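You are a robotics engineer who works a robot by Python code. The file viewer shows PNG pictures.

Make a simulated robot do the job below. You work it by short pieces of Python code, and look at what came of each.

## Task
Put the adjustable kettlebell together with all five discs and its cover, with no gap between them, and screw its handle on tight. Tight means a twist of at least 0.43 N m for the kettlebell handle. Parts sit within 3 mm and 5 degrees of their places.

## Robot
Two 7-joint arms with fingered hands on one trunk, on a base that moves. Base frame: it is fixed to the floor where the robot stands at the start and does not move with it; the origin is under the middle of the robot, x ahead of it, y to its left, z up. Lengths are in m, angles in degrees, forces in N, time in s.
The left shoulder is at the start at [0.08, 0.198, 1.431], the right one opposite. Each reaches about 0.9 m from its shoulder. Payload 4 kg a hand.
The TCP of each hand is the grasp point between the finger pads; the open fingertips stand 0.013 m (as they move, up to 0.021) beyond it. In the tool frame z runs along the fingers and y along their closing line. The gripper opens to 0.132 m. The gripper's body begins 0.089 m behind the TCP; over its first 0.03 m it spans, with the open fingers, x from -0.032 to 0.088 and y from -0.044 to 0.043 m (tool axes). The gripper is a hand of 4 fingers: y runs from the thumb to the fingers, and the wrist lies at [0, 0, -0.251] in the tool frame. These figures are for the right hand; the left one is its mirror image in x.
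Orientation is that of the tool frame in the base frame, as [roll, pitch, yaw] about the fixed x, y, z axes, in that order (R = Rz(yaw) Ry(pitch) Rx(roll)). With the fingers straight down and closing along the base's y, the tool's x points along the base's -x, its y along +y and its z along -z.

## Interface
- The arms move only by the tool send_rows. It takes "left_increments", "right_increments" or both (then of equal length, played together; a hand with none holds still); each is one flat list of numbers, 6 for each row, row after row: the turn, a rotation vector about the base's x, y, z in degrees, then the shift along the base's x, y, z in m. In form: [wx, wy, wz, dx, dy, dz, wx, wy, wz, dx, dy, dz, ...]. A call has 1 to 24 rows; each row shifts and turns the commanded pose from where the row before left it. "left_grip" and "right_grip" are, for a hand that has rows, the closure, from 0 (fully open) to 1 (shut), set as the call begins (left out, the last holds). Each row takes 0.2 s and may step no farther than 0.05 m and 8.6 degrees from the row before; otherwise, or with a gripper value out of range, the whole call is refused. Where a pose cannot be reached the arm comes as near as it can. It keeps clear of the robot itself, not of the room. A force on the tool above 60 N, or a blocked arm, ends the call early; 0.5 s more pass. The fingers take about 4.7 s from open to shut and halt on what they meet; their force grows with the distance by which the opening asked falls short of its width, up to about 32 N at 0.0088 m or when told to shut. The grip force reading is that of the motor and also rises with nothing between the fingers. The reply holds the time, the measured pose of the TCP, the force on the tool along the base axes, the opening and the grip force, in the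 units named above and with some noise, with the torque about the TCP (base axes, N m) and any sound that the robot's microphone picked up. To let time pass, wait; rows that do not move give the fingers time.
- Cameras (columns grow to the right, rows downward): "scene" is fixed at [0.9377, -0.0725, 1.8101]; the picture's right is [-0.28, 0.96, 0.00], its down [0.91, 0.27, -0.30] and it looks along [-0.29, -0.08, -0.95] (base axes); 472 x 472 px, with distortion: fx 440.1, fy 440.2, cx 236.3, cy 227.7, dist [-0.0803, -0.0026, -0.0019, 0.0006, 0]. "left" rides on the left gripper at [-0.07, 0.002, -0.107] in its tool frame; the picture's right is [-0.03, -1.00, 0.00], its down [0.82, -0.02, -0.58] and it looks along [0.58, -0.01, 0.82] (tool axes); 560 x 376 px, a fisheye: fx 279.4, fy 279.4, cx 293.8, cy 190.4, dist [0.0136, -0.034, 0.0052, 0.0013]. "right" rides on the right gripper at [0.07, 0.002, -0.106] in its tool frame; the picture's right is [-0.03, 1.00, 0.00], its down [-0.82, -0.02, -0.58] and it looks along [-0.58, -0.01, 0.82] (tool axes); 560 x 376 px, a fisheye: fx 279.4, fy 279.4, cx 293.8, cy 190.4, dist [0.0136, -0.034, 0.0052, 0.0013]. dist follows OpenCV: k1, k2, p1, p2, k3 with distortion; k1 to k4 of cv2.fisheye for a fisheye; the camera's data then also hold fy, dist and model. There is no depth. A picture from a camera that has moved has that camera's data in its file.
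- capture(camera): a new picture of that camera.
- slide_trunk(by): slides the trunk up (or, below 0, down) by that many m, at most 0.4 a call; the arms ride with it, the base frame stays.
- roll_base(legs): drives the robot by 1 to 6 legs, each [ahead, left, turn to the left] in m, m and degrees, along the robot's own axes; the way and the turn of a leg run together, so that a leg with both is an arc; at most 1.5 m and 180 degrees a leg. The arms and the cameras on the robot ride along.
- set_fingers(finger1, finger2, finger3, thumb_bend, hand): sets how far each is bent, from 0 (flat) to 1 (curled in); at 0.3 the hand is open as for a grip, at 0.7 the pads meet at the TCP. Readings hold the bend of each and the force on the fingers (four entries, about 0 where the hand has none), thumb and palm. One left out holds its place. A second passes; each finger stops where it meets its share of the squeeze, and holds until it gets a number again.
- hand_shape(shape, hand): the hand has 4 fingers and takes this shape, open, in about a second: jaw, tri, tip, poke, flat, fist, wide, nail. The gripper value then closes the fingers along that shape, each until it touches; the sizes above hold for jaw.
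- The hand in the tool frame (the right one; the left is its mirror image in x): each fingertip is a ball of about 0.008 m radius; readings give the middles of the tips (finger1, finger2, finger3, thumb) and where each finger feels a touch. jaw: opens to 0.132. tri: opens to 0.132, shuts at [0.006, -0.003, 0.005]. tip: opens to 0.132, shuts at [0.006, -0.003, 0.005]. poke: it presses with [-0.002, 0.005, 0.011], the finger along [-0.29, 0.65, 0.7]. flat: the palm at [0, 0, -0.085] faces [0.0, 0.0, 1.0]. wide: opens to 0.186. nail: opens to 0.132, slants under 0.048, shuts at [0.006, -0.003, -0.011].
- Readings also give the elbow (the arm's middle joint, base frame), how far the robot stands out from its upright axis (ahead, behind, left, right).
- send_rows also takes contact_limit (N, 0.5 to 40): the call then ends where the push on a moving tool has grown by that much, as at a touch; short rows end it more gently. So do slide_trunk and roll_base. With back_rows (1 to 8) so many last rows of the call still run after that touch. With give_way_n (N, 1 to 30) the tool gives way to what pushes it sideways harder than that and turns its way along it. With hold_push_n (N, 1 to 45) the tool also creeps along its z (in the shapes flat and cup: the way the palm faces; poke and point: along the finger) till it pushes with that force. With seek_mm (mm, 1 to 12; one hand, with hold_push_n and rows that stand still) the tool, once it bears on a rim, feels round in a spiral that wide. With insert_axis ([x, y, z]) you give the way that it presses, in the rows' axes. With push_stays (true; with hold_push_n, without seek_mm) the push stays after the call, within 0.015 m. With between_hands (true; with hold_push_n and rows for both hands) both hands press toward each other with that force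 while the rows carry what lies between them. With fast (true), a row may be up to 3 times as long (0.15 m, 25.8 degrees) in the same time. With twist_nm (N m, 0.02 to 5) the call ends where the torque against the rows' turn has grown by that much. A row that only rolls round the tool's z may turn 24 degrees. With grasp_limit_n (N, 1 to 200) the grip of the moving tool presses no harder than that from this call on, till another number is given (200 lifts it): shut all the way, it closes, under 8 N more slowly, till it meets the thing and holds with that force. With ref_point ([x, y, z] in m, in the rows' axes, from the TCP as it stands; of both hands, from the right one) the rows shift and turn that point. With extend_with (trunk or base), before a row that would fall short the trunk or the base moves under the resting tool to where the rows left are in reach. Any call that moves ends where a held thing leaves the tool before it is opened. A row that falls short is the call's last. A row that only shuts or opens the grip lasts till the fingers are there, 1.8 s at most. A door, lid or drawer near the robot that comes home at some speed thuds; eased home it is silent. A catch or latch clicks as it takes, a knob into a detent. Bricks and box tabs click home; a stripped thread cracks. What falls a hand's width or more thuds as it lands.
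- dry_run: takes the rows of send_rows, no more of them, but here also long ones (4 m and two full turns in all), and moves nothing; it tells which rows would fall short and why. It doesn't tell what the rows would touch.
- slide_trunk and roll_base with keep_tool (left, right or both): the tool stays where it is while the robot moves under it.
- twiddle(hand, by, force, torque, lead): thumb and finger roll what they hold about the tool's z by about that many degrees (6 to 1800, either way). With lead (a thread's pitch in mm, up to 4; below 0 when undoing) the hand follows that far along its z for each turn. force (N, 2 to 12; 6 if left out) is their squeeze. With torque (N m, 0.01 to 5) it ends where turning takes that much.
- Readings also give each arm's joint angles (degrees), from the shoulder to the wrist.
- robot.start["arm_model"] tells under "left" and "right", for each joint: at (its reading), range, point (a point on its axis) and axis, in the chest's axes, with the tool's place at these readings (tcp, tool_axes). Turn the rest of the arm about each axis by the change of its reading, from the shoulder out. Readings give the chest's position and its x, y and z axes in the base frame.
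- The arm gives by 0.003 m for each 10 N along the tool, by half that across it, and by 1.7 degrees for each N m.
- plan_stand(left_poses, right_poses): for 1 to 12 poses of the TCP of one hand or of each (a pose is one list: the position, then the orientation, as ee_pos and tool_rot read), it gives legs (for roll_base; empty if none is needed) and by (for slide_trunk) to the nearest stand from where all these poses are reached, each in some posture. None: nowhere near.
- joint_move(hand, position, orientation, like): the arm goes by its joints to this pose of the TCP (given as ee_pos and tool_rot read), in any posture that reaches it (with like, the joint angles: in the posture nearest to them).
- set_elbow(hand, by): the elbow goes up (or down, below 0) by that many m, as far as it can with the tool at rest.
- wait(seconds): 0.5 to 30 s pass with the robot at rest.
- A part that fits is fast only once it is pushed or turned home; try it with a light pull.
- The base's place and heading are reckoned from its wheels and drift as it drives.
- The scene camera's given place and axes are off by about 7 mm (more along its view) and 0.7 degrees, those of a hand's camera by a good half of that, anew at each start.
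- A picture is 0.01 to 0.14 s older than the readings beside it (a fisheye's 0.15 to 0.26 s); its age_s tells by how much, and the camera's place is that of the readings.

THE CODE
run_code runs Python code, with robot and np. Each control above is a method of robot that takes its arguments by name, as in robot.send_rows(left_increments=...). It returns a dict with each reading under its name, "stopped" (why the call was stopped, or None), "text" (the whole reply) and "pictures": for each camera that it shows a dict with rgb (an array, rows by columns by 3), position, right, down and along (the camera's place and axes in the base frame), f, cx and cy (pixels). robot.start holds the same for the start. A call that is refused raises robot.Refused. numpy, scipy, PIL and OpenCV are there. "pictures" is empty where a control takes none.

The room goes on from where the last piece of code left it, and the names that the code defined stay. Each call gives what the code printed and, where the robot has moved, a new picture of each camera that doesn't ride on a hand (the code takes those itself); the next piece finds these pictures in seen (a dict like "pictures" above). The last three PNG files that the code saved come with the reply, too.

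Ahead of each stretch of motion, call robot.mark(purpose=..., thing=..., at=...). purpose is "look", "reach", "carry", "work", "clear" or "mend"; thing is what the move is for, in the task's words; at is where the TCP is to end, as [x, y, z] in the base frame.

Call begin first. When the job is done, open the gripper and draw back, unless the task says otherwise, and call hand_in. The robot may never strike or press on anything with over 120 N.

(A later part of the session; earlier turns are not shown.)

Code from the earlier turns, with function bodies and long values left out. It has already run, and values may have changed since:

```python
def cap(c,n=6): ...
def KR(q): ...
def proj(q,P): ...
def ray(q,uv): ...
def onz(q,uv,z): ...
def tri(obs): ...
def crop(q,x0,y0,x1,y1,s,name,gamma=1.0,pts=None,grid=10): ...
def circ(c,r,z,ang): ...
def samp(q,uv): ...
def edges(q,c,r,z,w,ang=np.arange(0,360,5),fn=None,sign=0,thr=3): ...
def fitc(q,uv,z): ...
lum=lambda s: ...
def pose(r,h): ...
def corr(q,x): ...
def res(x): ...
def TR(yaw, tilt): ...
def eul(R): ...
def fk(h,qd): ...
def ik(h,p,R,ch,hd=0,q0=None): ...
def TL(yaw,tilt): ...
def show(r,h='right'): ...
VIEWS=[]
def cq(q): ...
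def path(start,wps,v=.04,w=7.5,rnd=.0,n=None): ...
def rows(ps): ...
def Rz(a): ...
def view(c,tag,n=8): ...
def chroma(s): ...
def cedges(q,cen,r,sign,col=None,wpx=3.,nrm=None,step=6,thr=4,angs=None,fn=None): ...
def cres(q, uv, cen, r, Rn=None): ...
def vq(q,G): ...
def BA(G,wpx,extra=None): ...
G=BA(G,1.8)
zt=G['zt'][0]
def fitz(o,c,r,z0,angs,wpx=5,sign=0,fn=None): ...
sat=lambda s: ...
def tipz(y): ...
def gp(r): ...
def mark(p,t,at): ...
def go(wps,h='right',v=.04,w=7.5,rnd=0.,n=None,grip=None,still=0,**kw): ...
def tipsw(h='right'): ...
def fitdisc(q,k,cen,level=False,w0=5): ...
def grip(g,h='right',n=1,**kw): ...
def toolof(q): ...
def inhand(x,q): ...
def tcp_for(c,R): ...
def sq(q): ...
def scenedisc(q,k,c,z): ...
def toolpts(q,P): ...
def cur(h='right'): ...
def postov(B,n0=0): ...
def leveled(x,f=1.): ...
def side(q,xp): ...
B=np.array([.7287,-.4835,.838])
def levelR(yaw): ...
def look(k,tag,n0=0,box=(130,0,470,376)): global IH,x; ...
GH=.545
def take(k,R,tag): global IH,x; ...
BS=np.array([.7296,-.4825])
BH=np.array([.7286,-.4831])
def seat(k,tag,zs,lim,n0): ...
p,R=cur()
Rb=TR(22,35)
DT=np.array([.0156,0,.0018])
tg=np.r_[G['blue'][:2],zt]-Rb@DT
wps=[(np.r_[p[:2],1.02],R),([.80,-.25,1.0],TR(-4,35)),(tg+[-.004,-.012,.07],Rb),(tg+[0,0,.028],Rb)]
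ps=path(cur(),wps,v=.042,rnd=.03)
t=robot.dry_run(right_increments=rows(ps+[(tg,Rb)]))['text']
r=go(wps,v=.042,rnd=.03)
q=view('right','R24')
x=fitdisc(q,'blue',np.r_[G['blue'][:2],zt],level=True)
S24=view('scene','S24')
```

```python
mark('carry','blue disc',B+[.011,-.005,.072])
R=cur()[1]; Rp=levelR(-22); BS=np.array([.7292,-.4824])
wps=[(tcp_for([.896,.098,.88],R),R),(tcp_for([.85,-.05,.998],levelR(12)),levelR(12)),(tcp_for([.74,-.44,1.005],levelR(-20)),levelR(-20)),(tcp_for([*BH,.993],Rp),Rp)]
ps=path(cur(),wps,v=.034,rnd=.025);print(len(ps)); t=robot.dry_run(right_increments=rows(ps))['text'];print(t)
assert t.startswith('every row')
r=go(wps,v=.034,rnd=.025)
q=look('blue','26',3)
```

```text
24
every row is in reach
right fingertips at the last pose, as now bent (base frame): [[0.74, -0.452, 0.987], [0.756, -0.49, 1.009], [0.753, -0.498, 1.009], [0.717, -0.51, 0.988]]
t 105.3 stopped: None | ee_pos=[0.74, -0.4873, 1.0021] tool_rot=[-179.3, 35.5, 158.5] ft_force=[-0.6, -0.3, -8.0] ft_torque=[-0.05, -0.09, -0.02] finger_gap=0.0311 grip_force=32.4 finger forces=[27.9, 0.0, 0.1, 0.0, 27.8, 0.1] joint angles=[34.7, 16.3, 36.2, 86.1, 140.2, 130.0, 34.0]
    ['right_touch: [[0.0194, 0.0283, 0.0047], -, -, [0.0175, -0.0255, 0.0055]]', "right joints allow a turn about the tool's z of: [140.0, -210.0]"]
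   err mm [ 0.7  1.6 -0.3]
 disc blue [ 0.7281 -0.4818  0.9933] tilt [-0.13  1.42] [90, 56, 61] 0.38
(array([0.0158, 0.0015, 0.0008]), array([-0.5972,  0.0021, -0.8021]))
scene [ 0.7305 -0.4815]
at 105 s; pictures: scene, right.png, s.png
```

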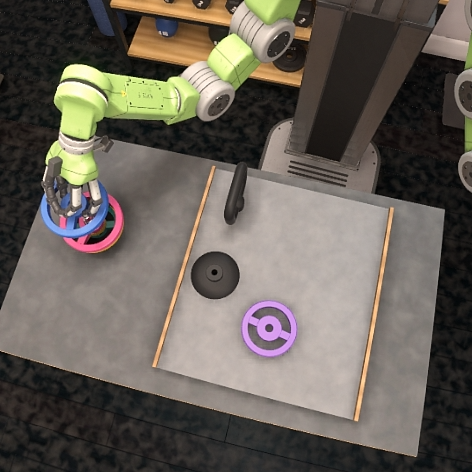

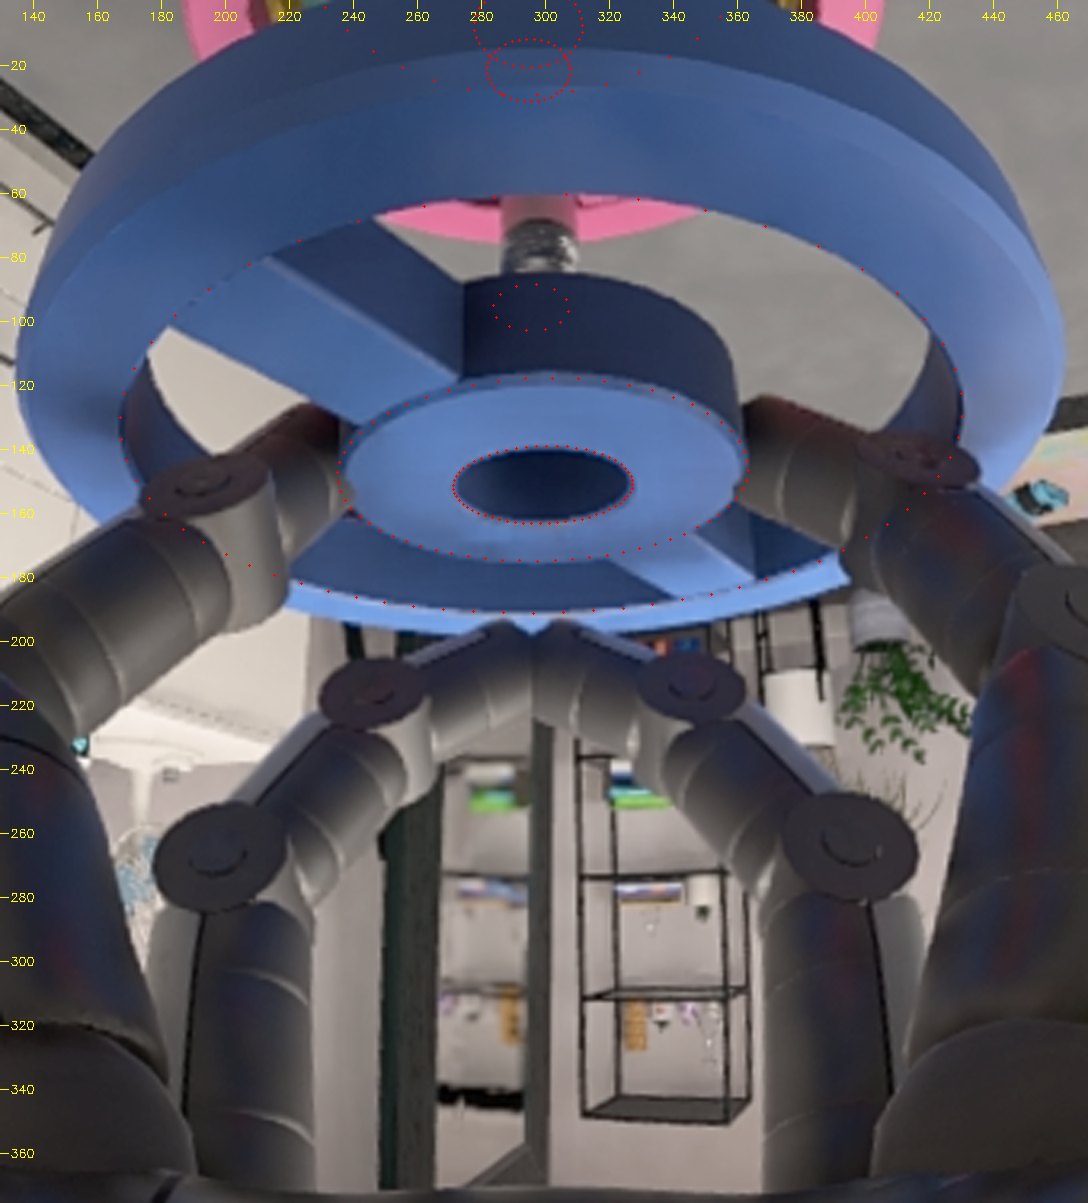

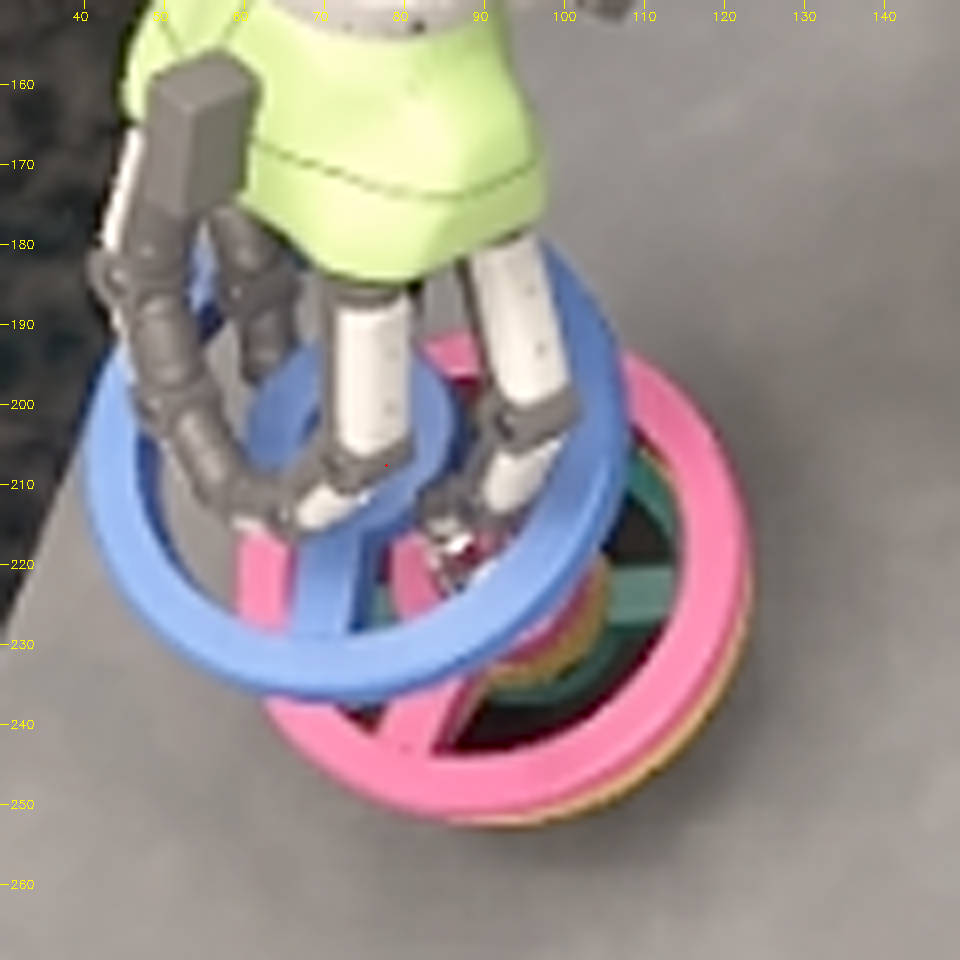

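```python
BH=np.array([.7283,-.4825]);B[:2]=BH
Rv=leveled(x,.8); c=x[:2]+[-.0005,-.001]
r=go([(tcp_for([*c,.978],Rv),Rv),(tcp_for([*c,.930],Rv),Rv)],v=.018)
q=seat('blue','27',.903,13,4)
```

```text
t 107.0 stopped: None | ee_pos=[0.7381, -0.4862, 0.9371] tool_rot=[179.3, 36.6, 157.9] ft_force=[-0.3, -0.7, -7.4] ft_torque=[-0.06, -0.11, -0.02] finger_gap=0.0311 grip_force=31.6 finger forces=[27.8, 0.0, 0.0, 0.0, 27.8, 0.0] joint angles=[35.4, 12.0, 28.6, 89.7, 149.9, 115.8, 41.6]
    ['right_touch: [[0.0186, 0.0283, 0.0035], -, -, [0.0174, -0.0246, 0.0051]]', "right joints allow a turn about the tool's z of: [130.0, -210.0]"]
   err mm [-0.4  2.5 -2.9]
 disc blue [ 0.7272 -0.483   0.9291] tilt [-0.47 -0.73] [75, 42, 61] 0.35
(array([0.0153, 0.0015, 0.0009]), array([-0.5845,  0.0112, -0.8113]))
scene [ 0.7298 -0.4814]
d [ 0.1095 -0.3665  0.    ]
t 109.3 stopped: None | ee_pos=[0.7381, -0.4882, 0.9127] tool_rot=[179.5, 36.6, 157.7] ft_force=[0.7, 0.7, 2.9] ft_torque=[0.05, 0.05, -0.1] finger_gap=0.0314 grip_force=31.7 finger forces=[30.0, 0.0, 0.0, 0.1, 29.6, 0.0] joint angles=[35.6, 11.1, 26.0, 89.4, 152.7, 110.3, 43.8]
    ['right_touch: [[0.0195, 0.0284, 0.0036], -, -, [0.017, -0.025, 0.0048]]', "right joints allow a turn about the tool's z of: [130.0, -220.0]"]
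   err mm [0.4 1.  4.9]
 disc blue [ 0.7278 -0.4833  0.9043] tilt [0.49 0.35] [59, 47, 62] 0.28
(array([0.0147, 0.0017, 0.0004]), array([-0.6028,  0.0044, -0.7979]))
scene [ 0.7293 -0.4828]
at 109 s; pictures: scene, right.png, s.png
```

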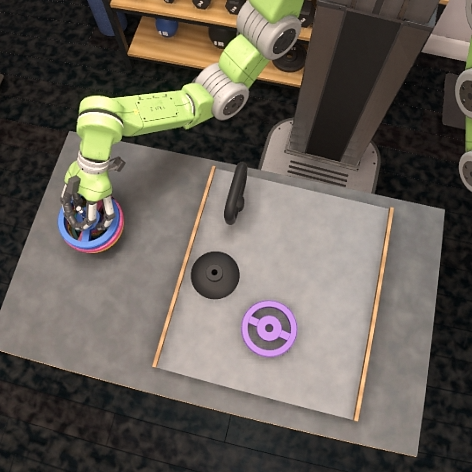

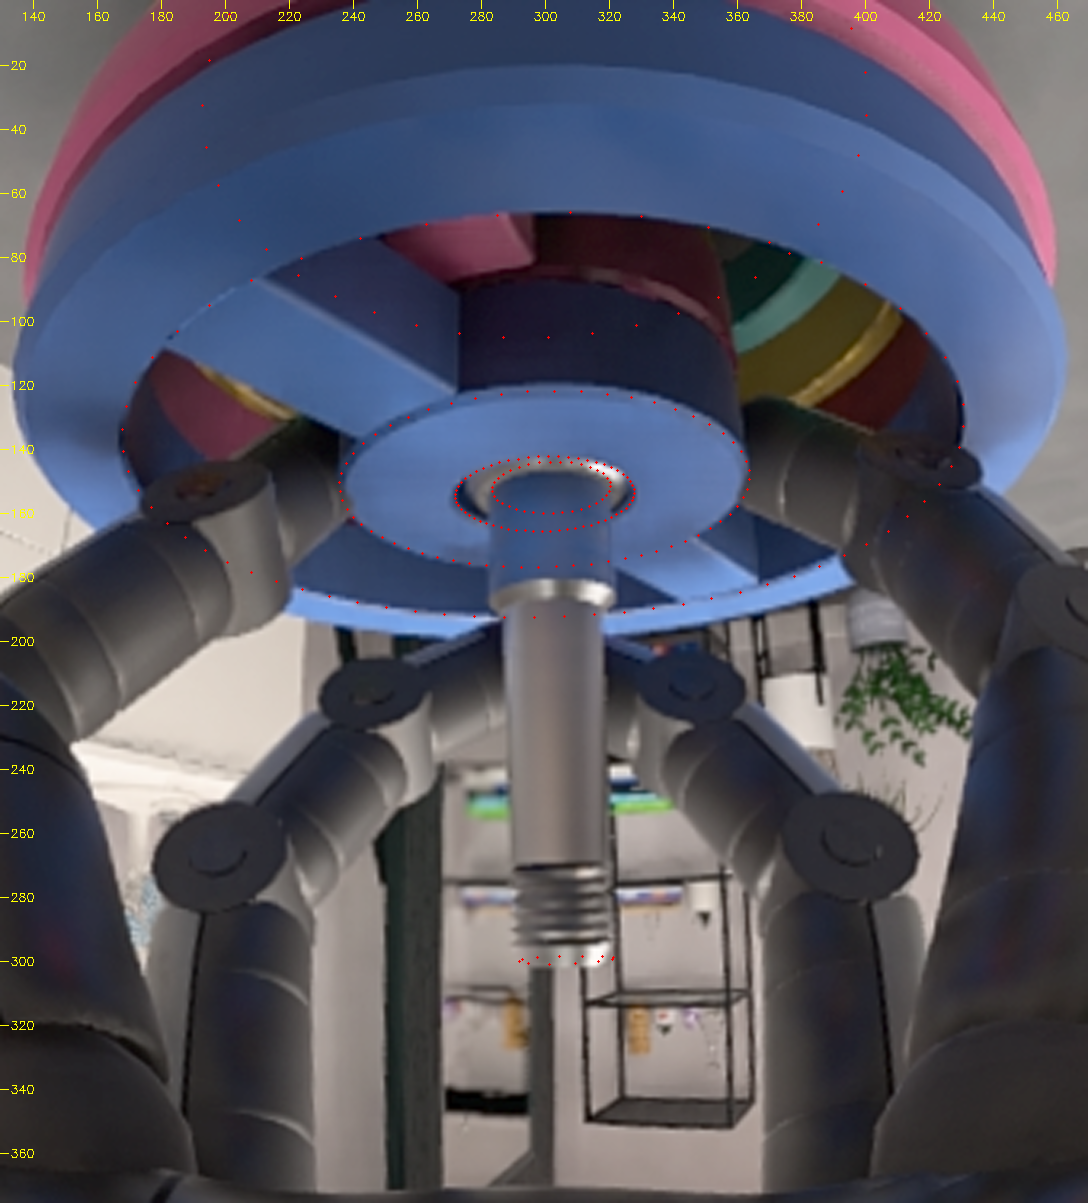

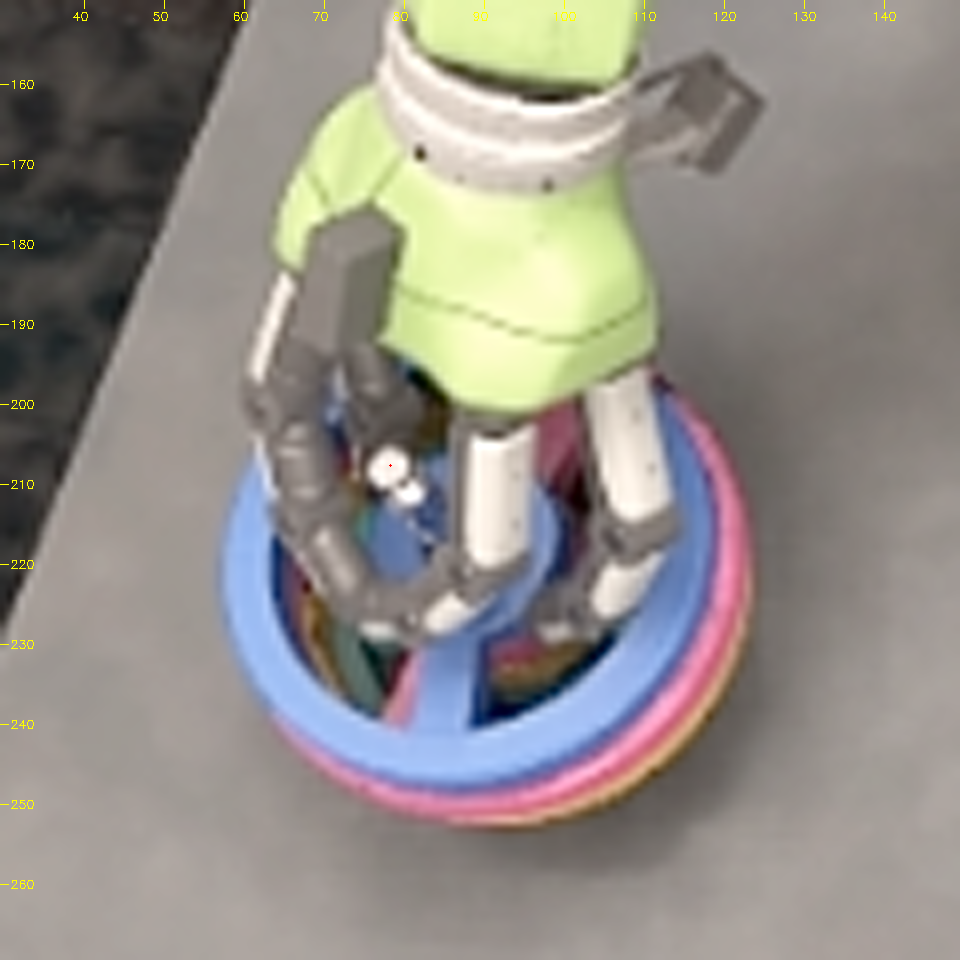

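```python
mark('clear','blue disc',cur()[0]+[0,0,.09])
r=grip(GH); assert max(r['right_finger forces'])<5
p,R=cur()
r=go([(np.r_[p[:2],1.003],R)],v=.04)
Ru=TR(8,35); DT=np.array([.0150,0,.0015])
tg=np.r_[G['purple'][:2],zt]-Ru@DT
wps=[([.77,-.37,1.0],TR(-14,35)),(tg+[-.003,-.012,.07],Ru),(tg+[0,0,.028],Ru)]
mark('reach','purple disc',tg)
r=go(wps,v=.042,rnd=.03,grip=0);print(r['right_fingertips'],r['chest position'])
q=view('right','R28'); x=fitdisc(q,'purple',np.r_[G['purple'][:2],zt],level=True)
crop(q,0,0,560,376,2.5,'right.png',.7,pts=q['ov'],grid=20)
S28=view('scene','S28');print(scenedisc(S28,'blue',B,.903))
crop(S28,30,150,150,270,8,'s.png',.7)
```

```text
t 112.2 stopped: None | ee_pos=[0.7368, -0.4872, 0.913] tool_rot=[179.3, 36.3, 157.7] ft_force=[0.8, 1.5, 0.1] ft_torque=[-0.04, -0.03, -0.09] finger_gap=0.0484 grip_force=0.0 finger forces=[7.0, 0.0, 0.0, 0.0, 5.4, 0.1] joint angles=[35.4, 11.1, 26.3, 89.4, 152.3, 111.1, 43.6]
    ['left_mean force: [-0.24, -0.16, 0.11]', 'right_mean force: [0.46, 0.01, -0.99]', 'right_touch: [[0.0186, 0.0268, 0.0042], -, -, [0.0179, -0.0264, 0.0042]]', "right joints allow a turn about the tool's z of: [130.0, -220.0]"]
[[0.0183, 0.0327, 0.0037], [-0.018, 0.0225, 0.0018], [-0.0178, -0.0225, 0.0021], [0.018, -0.0318, 0.0043]] [0.56, 0.62, 0.62, 0.53]
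Traceback (most recent call last):
  File "code41", line 3, in <module>
    r=grip(GH); assert max(r['right_finger forces'])<5
                       ^^^^^^^^^^^^^^^^^^^^^^^^^^^^^^^
AssertionError
at 112 s; pictures: scene
```

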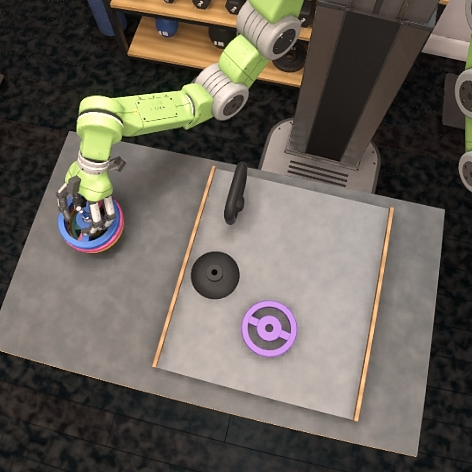

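```python
r=show(robot.wait(seconds=.5)); print(r['right_fingertips']); assert max(r['right_finger forces'])<2
p,R=cur()
r=go([(np.r_[p[:2],1.003],R)],v=.04)
Ru=TR(8,35); DT=np.array([.0150,0,.0015])
tg=np.r_[G['purple'][:2],zt]-Ru@DT
wps=[([.77,-.37,1.0],TR(-14,35)),(tg+[-.003,-.012,.07],Ru),(tg+[0,0,.028],Ru)]
mark('reach','purple disc',tg)
r=go(wps,v=.042,rnd=.03,grip=0);print(r['right_fingertips'],r['chest position'])
q=view('right','R28'); x=fitdisc(q,'purple',np.r_[G['purple'][:2],zt],level=True)
crop(q,0,0,560,376,2.5,'right.png',.7,pts=q['ov'],grid=20)
S28=view('scene','S28');print(scenedisc(S28,'blue',B,.903))
crop(S28,30,150,150,270,8,'s.png',.7)
```

```text
t 113.0 stopped: None | ee_pos=[0.7371, -0.4884, 0.9141] tool_rot=[179.4, 36.3, 157.7] ft_force=[0.8, 0.8, -0.3] ft_torque=[0.0, 0.01, -0.01] finger_gap=0.0603 grip_force=0.1 finger forces=[0.0, 0.0, 0.0, 0.0, 0.1, 0.0] joint angles=[35.5, 11.1, 26.3, 89.4, 152.3, 111.1, 43.5]
    ['left_mean force: [0.23, 0.48, -0.33]', 'right_mean force: [0.42, 0.17, 0.06]']
[[0.0182, 0.0387, 0.0055], [-0.0179, 0.0378, 0.0048], [-0.0179, -0.0376, 0.0052], [0.0184, -0.0379, 0.0046]]
t 114.9 stopped: None | ee_pos=[0.7376, -0.4887, 0.9956] tool_rot=[179.4, 36.3, 157.7] ft_force=[0.4, -0.2, -0.3] ft_torque=[-0.02, 0.01, -0.03] finger_gap=0.0601 grip_force=0.0 finger forces=[0.0, 0.0, 0.0, 0.0, 0.0, 0.1] joint angles=[35.6, 15.5, 34.7, 87.3, 143.3, 127.3, 35.9]
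    ["right joints allow a turn about the tool's z of: [140.0, -210.0]"]
   err mm [ 0.5 -0.3 -7.4]
t 119.0 stopped: None | ee_pos=[0.8535, -0.0388, 0.8819] tool_rot=[-179.7, 35.3, -171.7] ft_force=[-0.3, 0.7, -0.1] ft_torque=[0.0, -0.03, -0.01] finger_gap=0.1316 grip_force=0.1 finger forces=[0.1, 0.0, 0.0, 0.1, 0.0, 0.0] joint angles=[-15.2, 20.2, 19.1, 79.1, 144.7, 100.2, 65.5]
    ["right joints allow a turn about the tool's z of: [100.0, -240.0]"]
   err mm [ 1.7 -0.4  0.1]
[[0.0179, 0.0747, 0.0049], [-0.0179, 0.0734, 0.0043], [-0.0175, -0.0742, 0.0062], [0.0179, -0.0733, 0.005]] [0.1701, 0.0125, 1.2385]
 disc purple [ 0.8414 -0.041   0.8452] tilt [0. 0.] [90, 80, 87] 0.29
[ 0.7288 -0.4831]
at 119 s; pictures: scene, right.png, s.png
```

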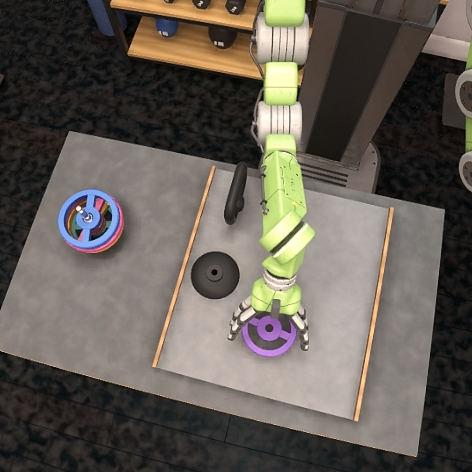

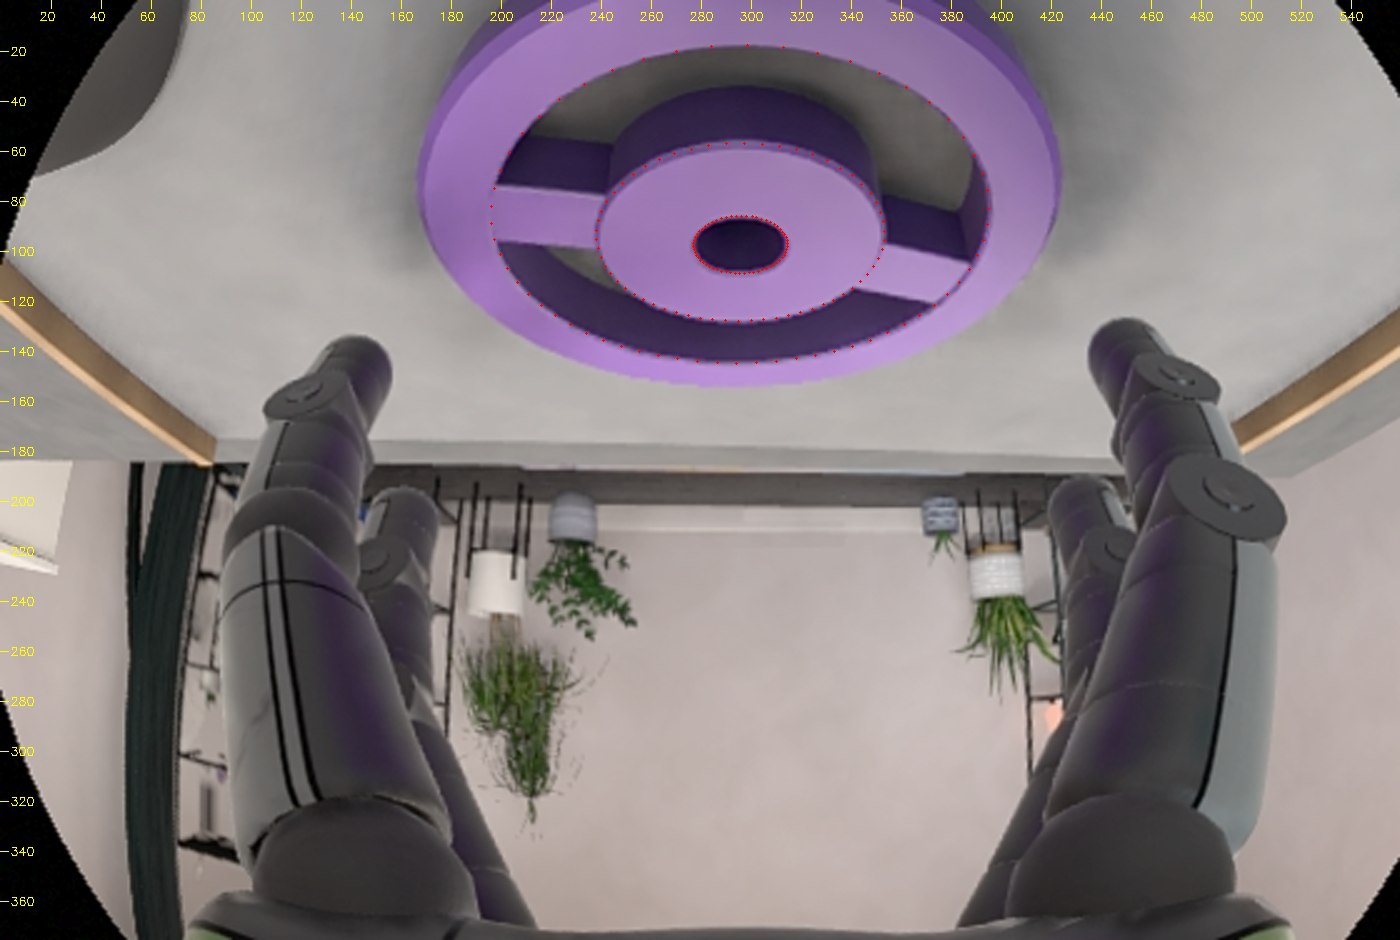

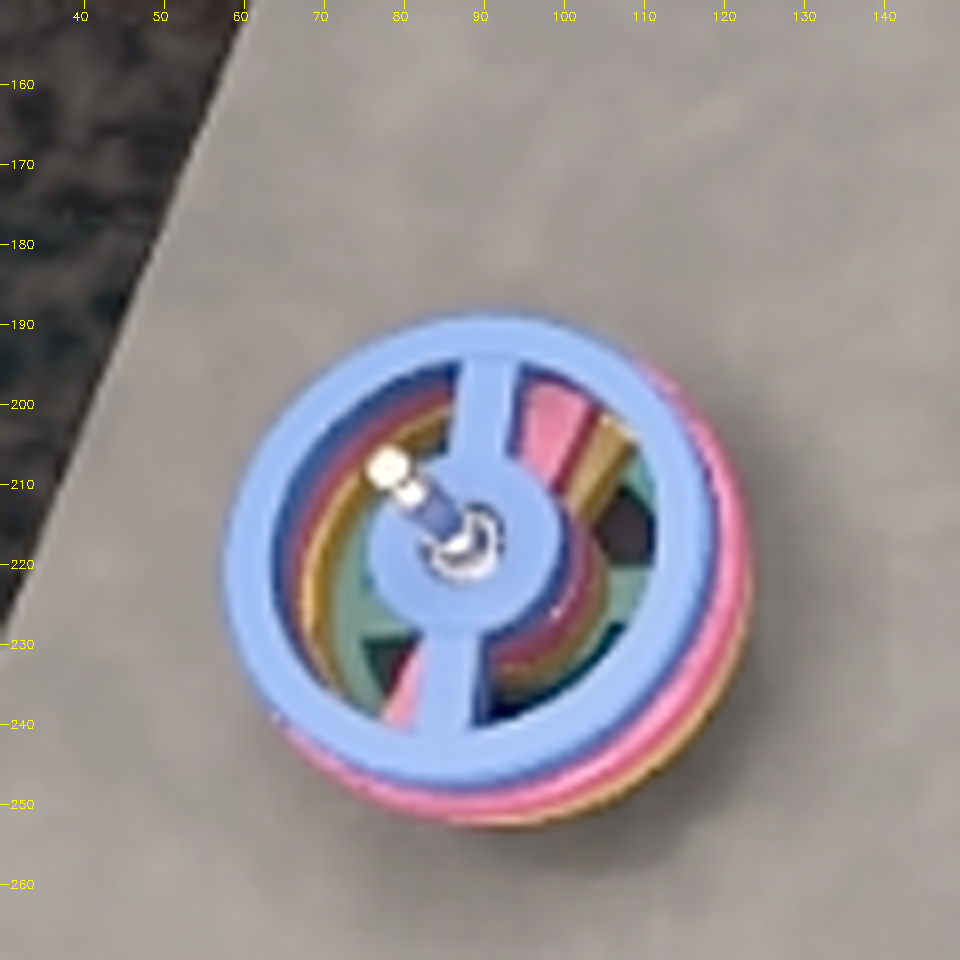

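```python
DT=np.array([.0146,0,.0012])
tg=x[:3]-Ru@DT
r=go([(tg,Ru)],v=.008,contact_limit=6)
q=view('right','Ra29',4); x=fitdisc(q,'purple',x[:3]); ih=inhand(x,q); e=Ru@(ih[0]-DT); print('offset',e*1000); assert np.abs(e).max()<.003
r=grip(1,n=5)
q=view('right','R29'); x=fitdisc(q,'purple',x[:3],w0=9); IH=inhand(x,q);print(IH)
crop(q,80,0,520,260,3,'right.png',.7,pts=q['ov'],grid=20)
```

```text
t 120.8 stopped: None | ee_pos=[0.8508, -0.0389, 0.8531] tool_rot=[-179.9, 35.2, -171.7] ft_force=[-0.1, 0.1, 0.0] ft_torque=[0.02, -0.06, -0.03] finger_gap=0.1316 grip_force=0.1 finger forces=[0.0, 0.1, 0.0, 0.1, 0.1, 0.0] joint angles=[-15.2, 19.2, 16.9, 78.4, 147.1, 95.2, 67.8]
    ["right joints allow a turn about the tool's z of: [100.0, -240.0]"]
   err mm [-1.8  0.6 -1.4]
 disc purple [ 0.839  -0.0399  0.843 ] tilt [0.15 0.06] [90, 68, 85] 0.28
offset [-0.627   0.7419 -1.8538]
t 126.7 stopped: None | ee_pos=[0.8509, -0.0379, 0.8532] tool_rot=[179.9, 35.2, -171.8] ft_force=[0.3, -1.1, -0.2] ft_torque=[0.12, 0.0, 0.01] finger_gap=0.0611 grip_force=31.7 finger forces=[35.3, 0.0, 0.0, 0.0, 36.8, 0.0] joint angles=[-15.1, 19.3, 16.9, 78.4, 147.4, 95.1, 67.8]
    ['left_mean force: [-0.09, 0.0, -0.06]', 'right_mean force: [0.19, -0.18, 0.08]', 'right_touch: [[0.0193, 0.0621, 0.0013], -, -, [0.0184, -0.0549, 0.0027]]', "right joints allow a turn about the tool's z of: [100.0, -240.0]"]
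[[0.0182, 0.0679, 0.0046], [-0.018, 0.0032, 0.0039], [-0.018, -0.0057, 0.0047], [0.0184, -0.0589, 0.0034]] [0.34, 0.72, 0.71, 0.43]
 disc purple [ 0.8396 -0.0372  0.8448] tilt [ 0.06 -0.02] [90, 77, 85] 0.37
(array([0.0153, 0.0037, 0.0008]), array([-0.5752,  0.0016, -0.818 ]))
at 127 s; pictures: scene, right.png
```

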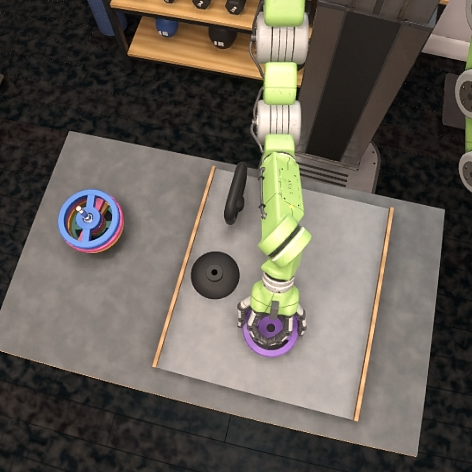

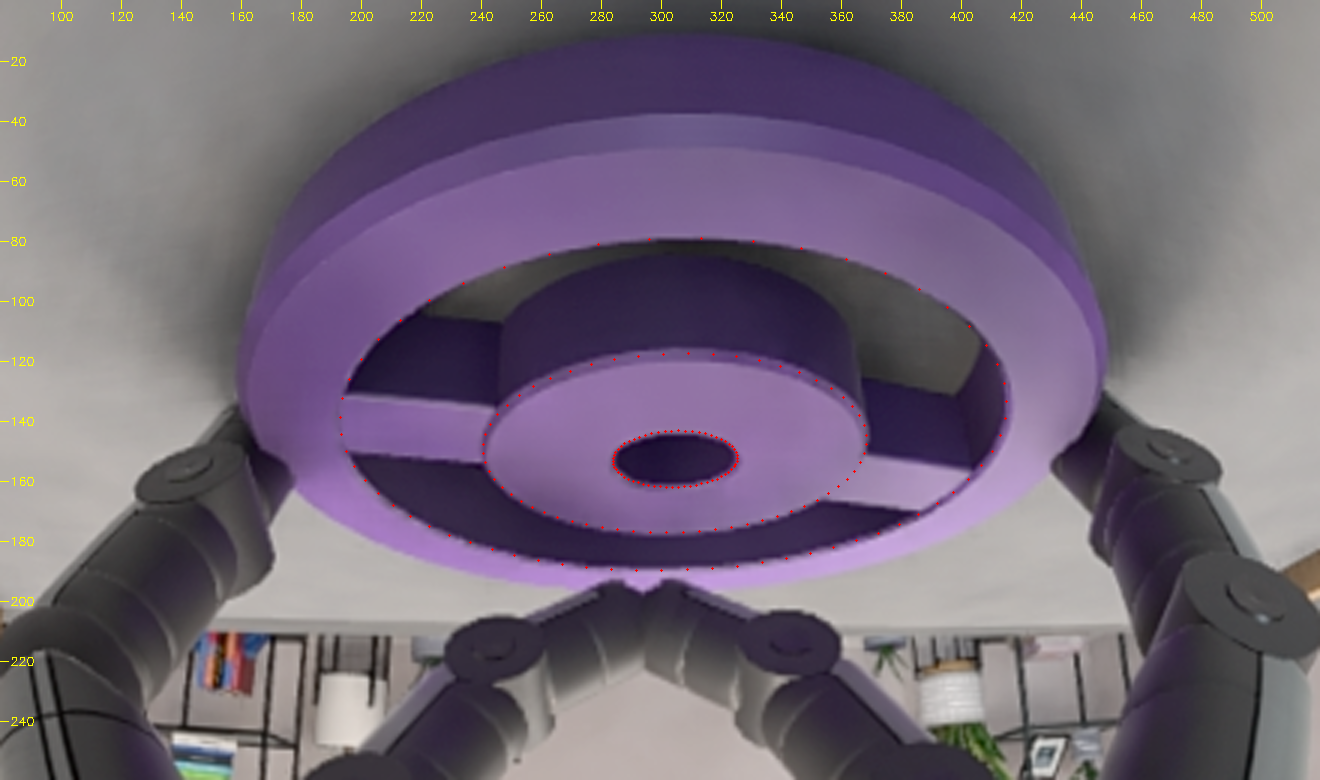

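```python
mark('carry','purple disc',B+[.011,-.008,.088])
R=cur()[1]; Rp=levelR(-22)
wps=[(tcp_for([.84,-.04,.88],R),R),(tcp_for([.825,-.13,.995],levelR(2)),levelR(2)),(tcp_for([.74,-.44,1.003],levelR(-20)),levelR(-20)),(tcp_for([*BH,.989],Rp),Rp)]
ps=path(cur(),wps,v=.034,rnd=.025);print(len(ps)); t=robot.dry_run(right_increments=rows(ps))['text'];print(t)
assert t.startswith('every row')
r=go(wps,v=.034,rnd=.025)
q=look('purple','30',4)
```

```text
20
every row is in reach
right fingertips at the last pose, as now bent (base frame): [[0.752, -0.423, 0.983], [0.754, -0.493, 1.005], [0.751, -0.502, 1.005], [0.704, -0.54, 0.984]]
t 131.7 stopped: None | ee_pos=[0.7365, -0.4892, 0.9966] tool_rot=[-180.0, 35.1, 158.2] ft_force=[0.2, -0.5, -6.5] ft_torque=[-0.07, -0.11, 0.0] finger_gap=0.0611 grip_force=31.8 finger forces=[36.3, 0.0, 0.0, 0.0, 36.2, 0.1] joint angles=[35.3, 16.1, 35.6, 86.1, 141.1, 129.5, 34.2]
    ['right_touch: [[0.0197, 0.0641, 0.0018], -, -, [0.0171, -0.0546, 0.0031]]', "right joints allow a turn about the tool's z of: [140.0, -210.0]"]
   err mm [-1.5  1.3 -1.9]
 disc purple [ 0.7265 -0.4822  0.9876] tilt [0.13 1.06] [90, 78, 82] 0.4
(array([0.0157, 0.0041, 0.0008]), array([-0.5868,  0.0052, -0.8097]))
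scene [ 0.7296 -0.4809]
at 132 s; pictures: scene, right.png, s.png
```

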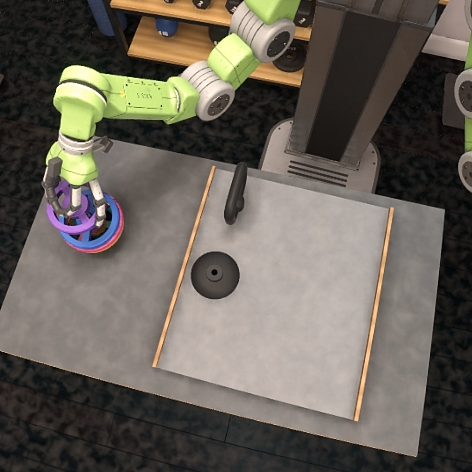

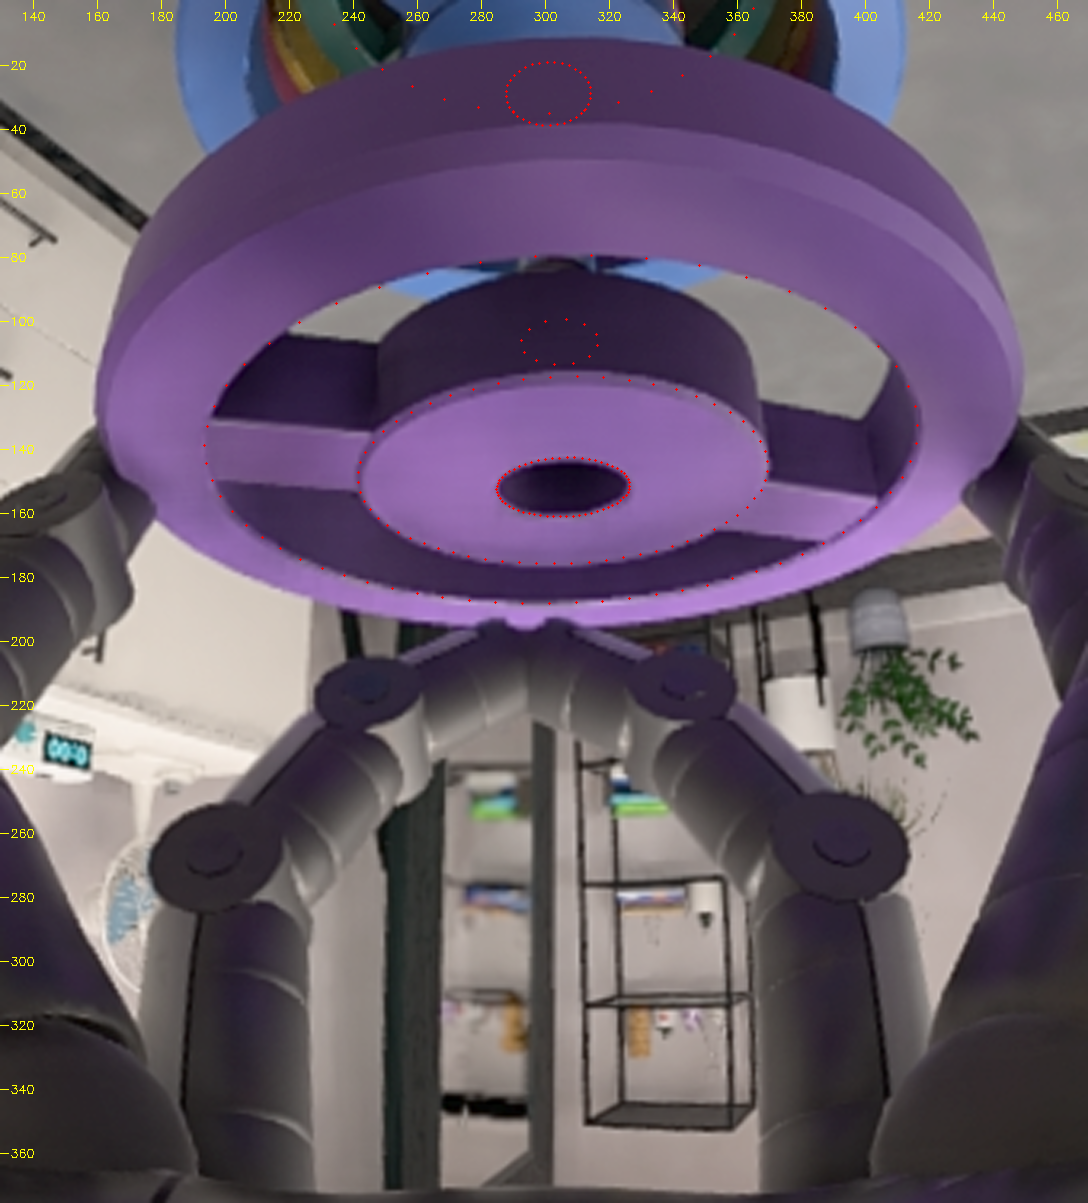

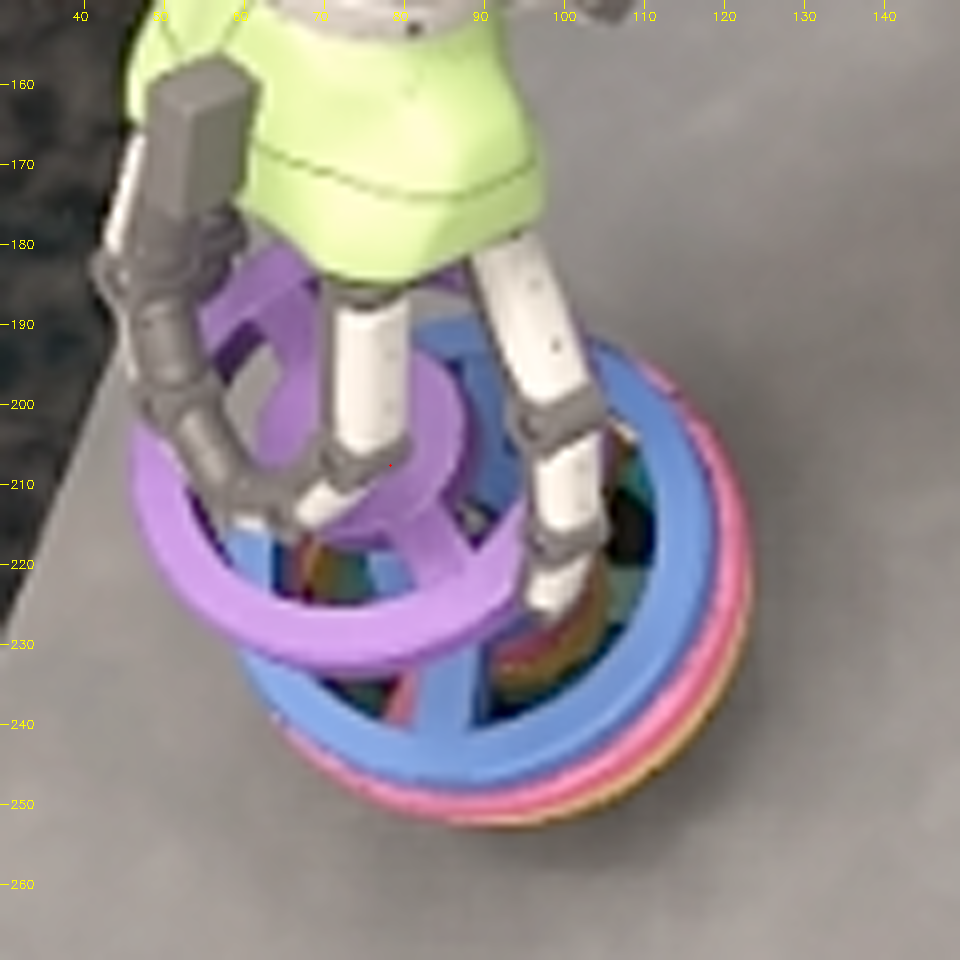

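```python
Rv=leveled(x,.5); c=x[:2]+[.0001,-.0016]
r=go([(tcp_for([*c,.981],Rv),Rv),(tcp_for([*c,.946],Rv),Rv)],v=.006,contact_limit=6)
assert r['stopped'] is None
q=seat('purple','31',.9195,12,5)
```

```text
t 134.2 stopped: None | ee_pos=[0.7361, -0.4908, 0.9562] tool_rot=[179.7, 35.5, 157.9] ft_force=[-0.3, -0.8, -7.6] ft_torque=[-0.07, -0.08, -0.03] finger_gap=0.0608 grip_force=32.4 finger forces=[35.9, 0.0, 0.0, 0.0, 35.9, 0.0] joint angles=[35.7, 13.6, 31.0, 88.2, 146.7, 121.1, 38.6]
    ['right_touch: [[0.019, 0.0641, 0.0018], -, -, [0.0178, -0.0548, 0.0033]]', "right joints allow a turn about the tool's z of: [130.0, -210.0]"]
   err mm [-0.4  1.4  0.5]
 disc purple [ 0.7255 -0.4828  0.9477] tilt [0.22 0.43] [69, 55, 83] 0.3
(array([0.0157, 0.0042, 0.0001]), array([-0.5871,  0.0037, -0.8095]))
scene [ 0.7274 -0.4827]
d [2.2309 0.3178 0.    ]
t 136.5 stopped: None | ee_pos=[0.739, -0.4907, 0.9268] tool_rot=[179.7, 35.6, 157.9] ft_force=[-0.4, -2.0, 2.9] ft_torque=[0.03, 0.01, -0.02] finger_gap=0.0607 grip_force=32.6 finger forces=[34.5, 0.0, 0.0, 0.1, 36.2, 0.0] joint angles=[35.4, 12.6, 27.8, 88.2, 150.0, 114.7, 41.8]
    ['right_touch: [[0.0185, 0.0638, 0.0015], -, -, [0.0177, -0.0554, 0.0017]]', "right joints allow a turn about the tool's z of: [130.0, -220.0]"]
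   err mm [1.  0.5 3.1]
 disc purple [ 0.7279 -0.4833  0.9193] tilt [0.11 0.35] [53, 64, 85] 0.19
(array([0.0152, 0.0042, 0.0003]), array([-0.5864,  0.0037, -0.81  ]))
scene [ 0.7296 -0.4823]
at 137 s; pictures: scene, right.png, s.png
```

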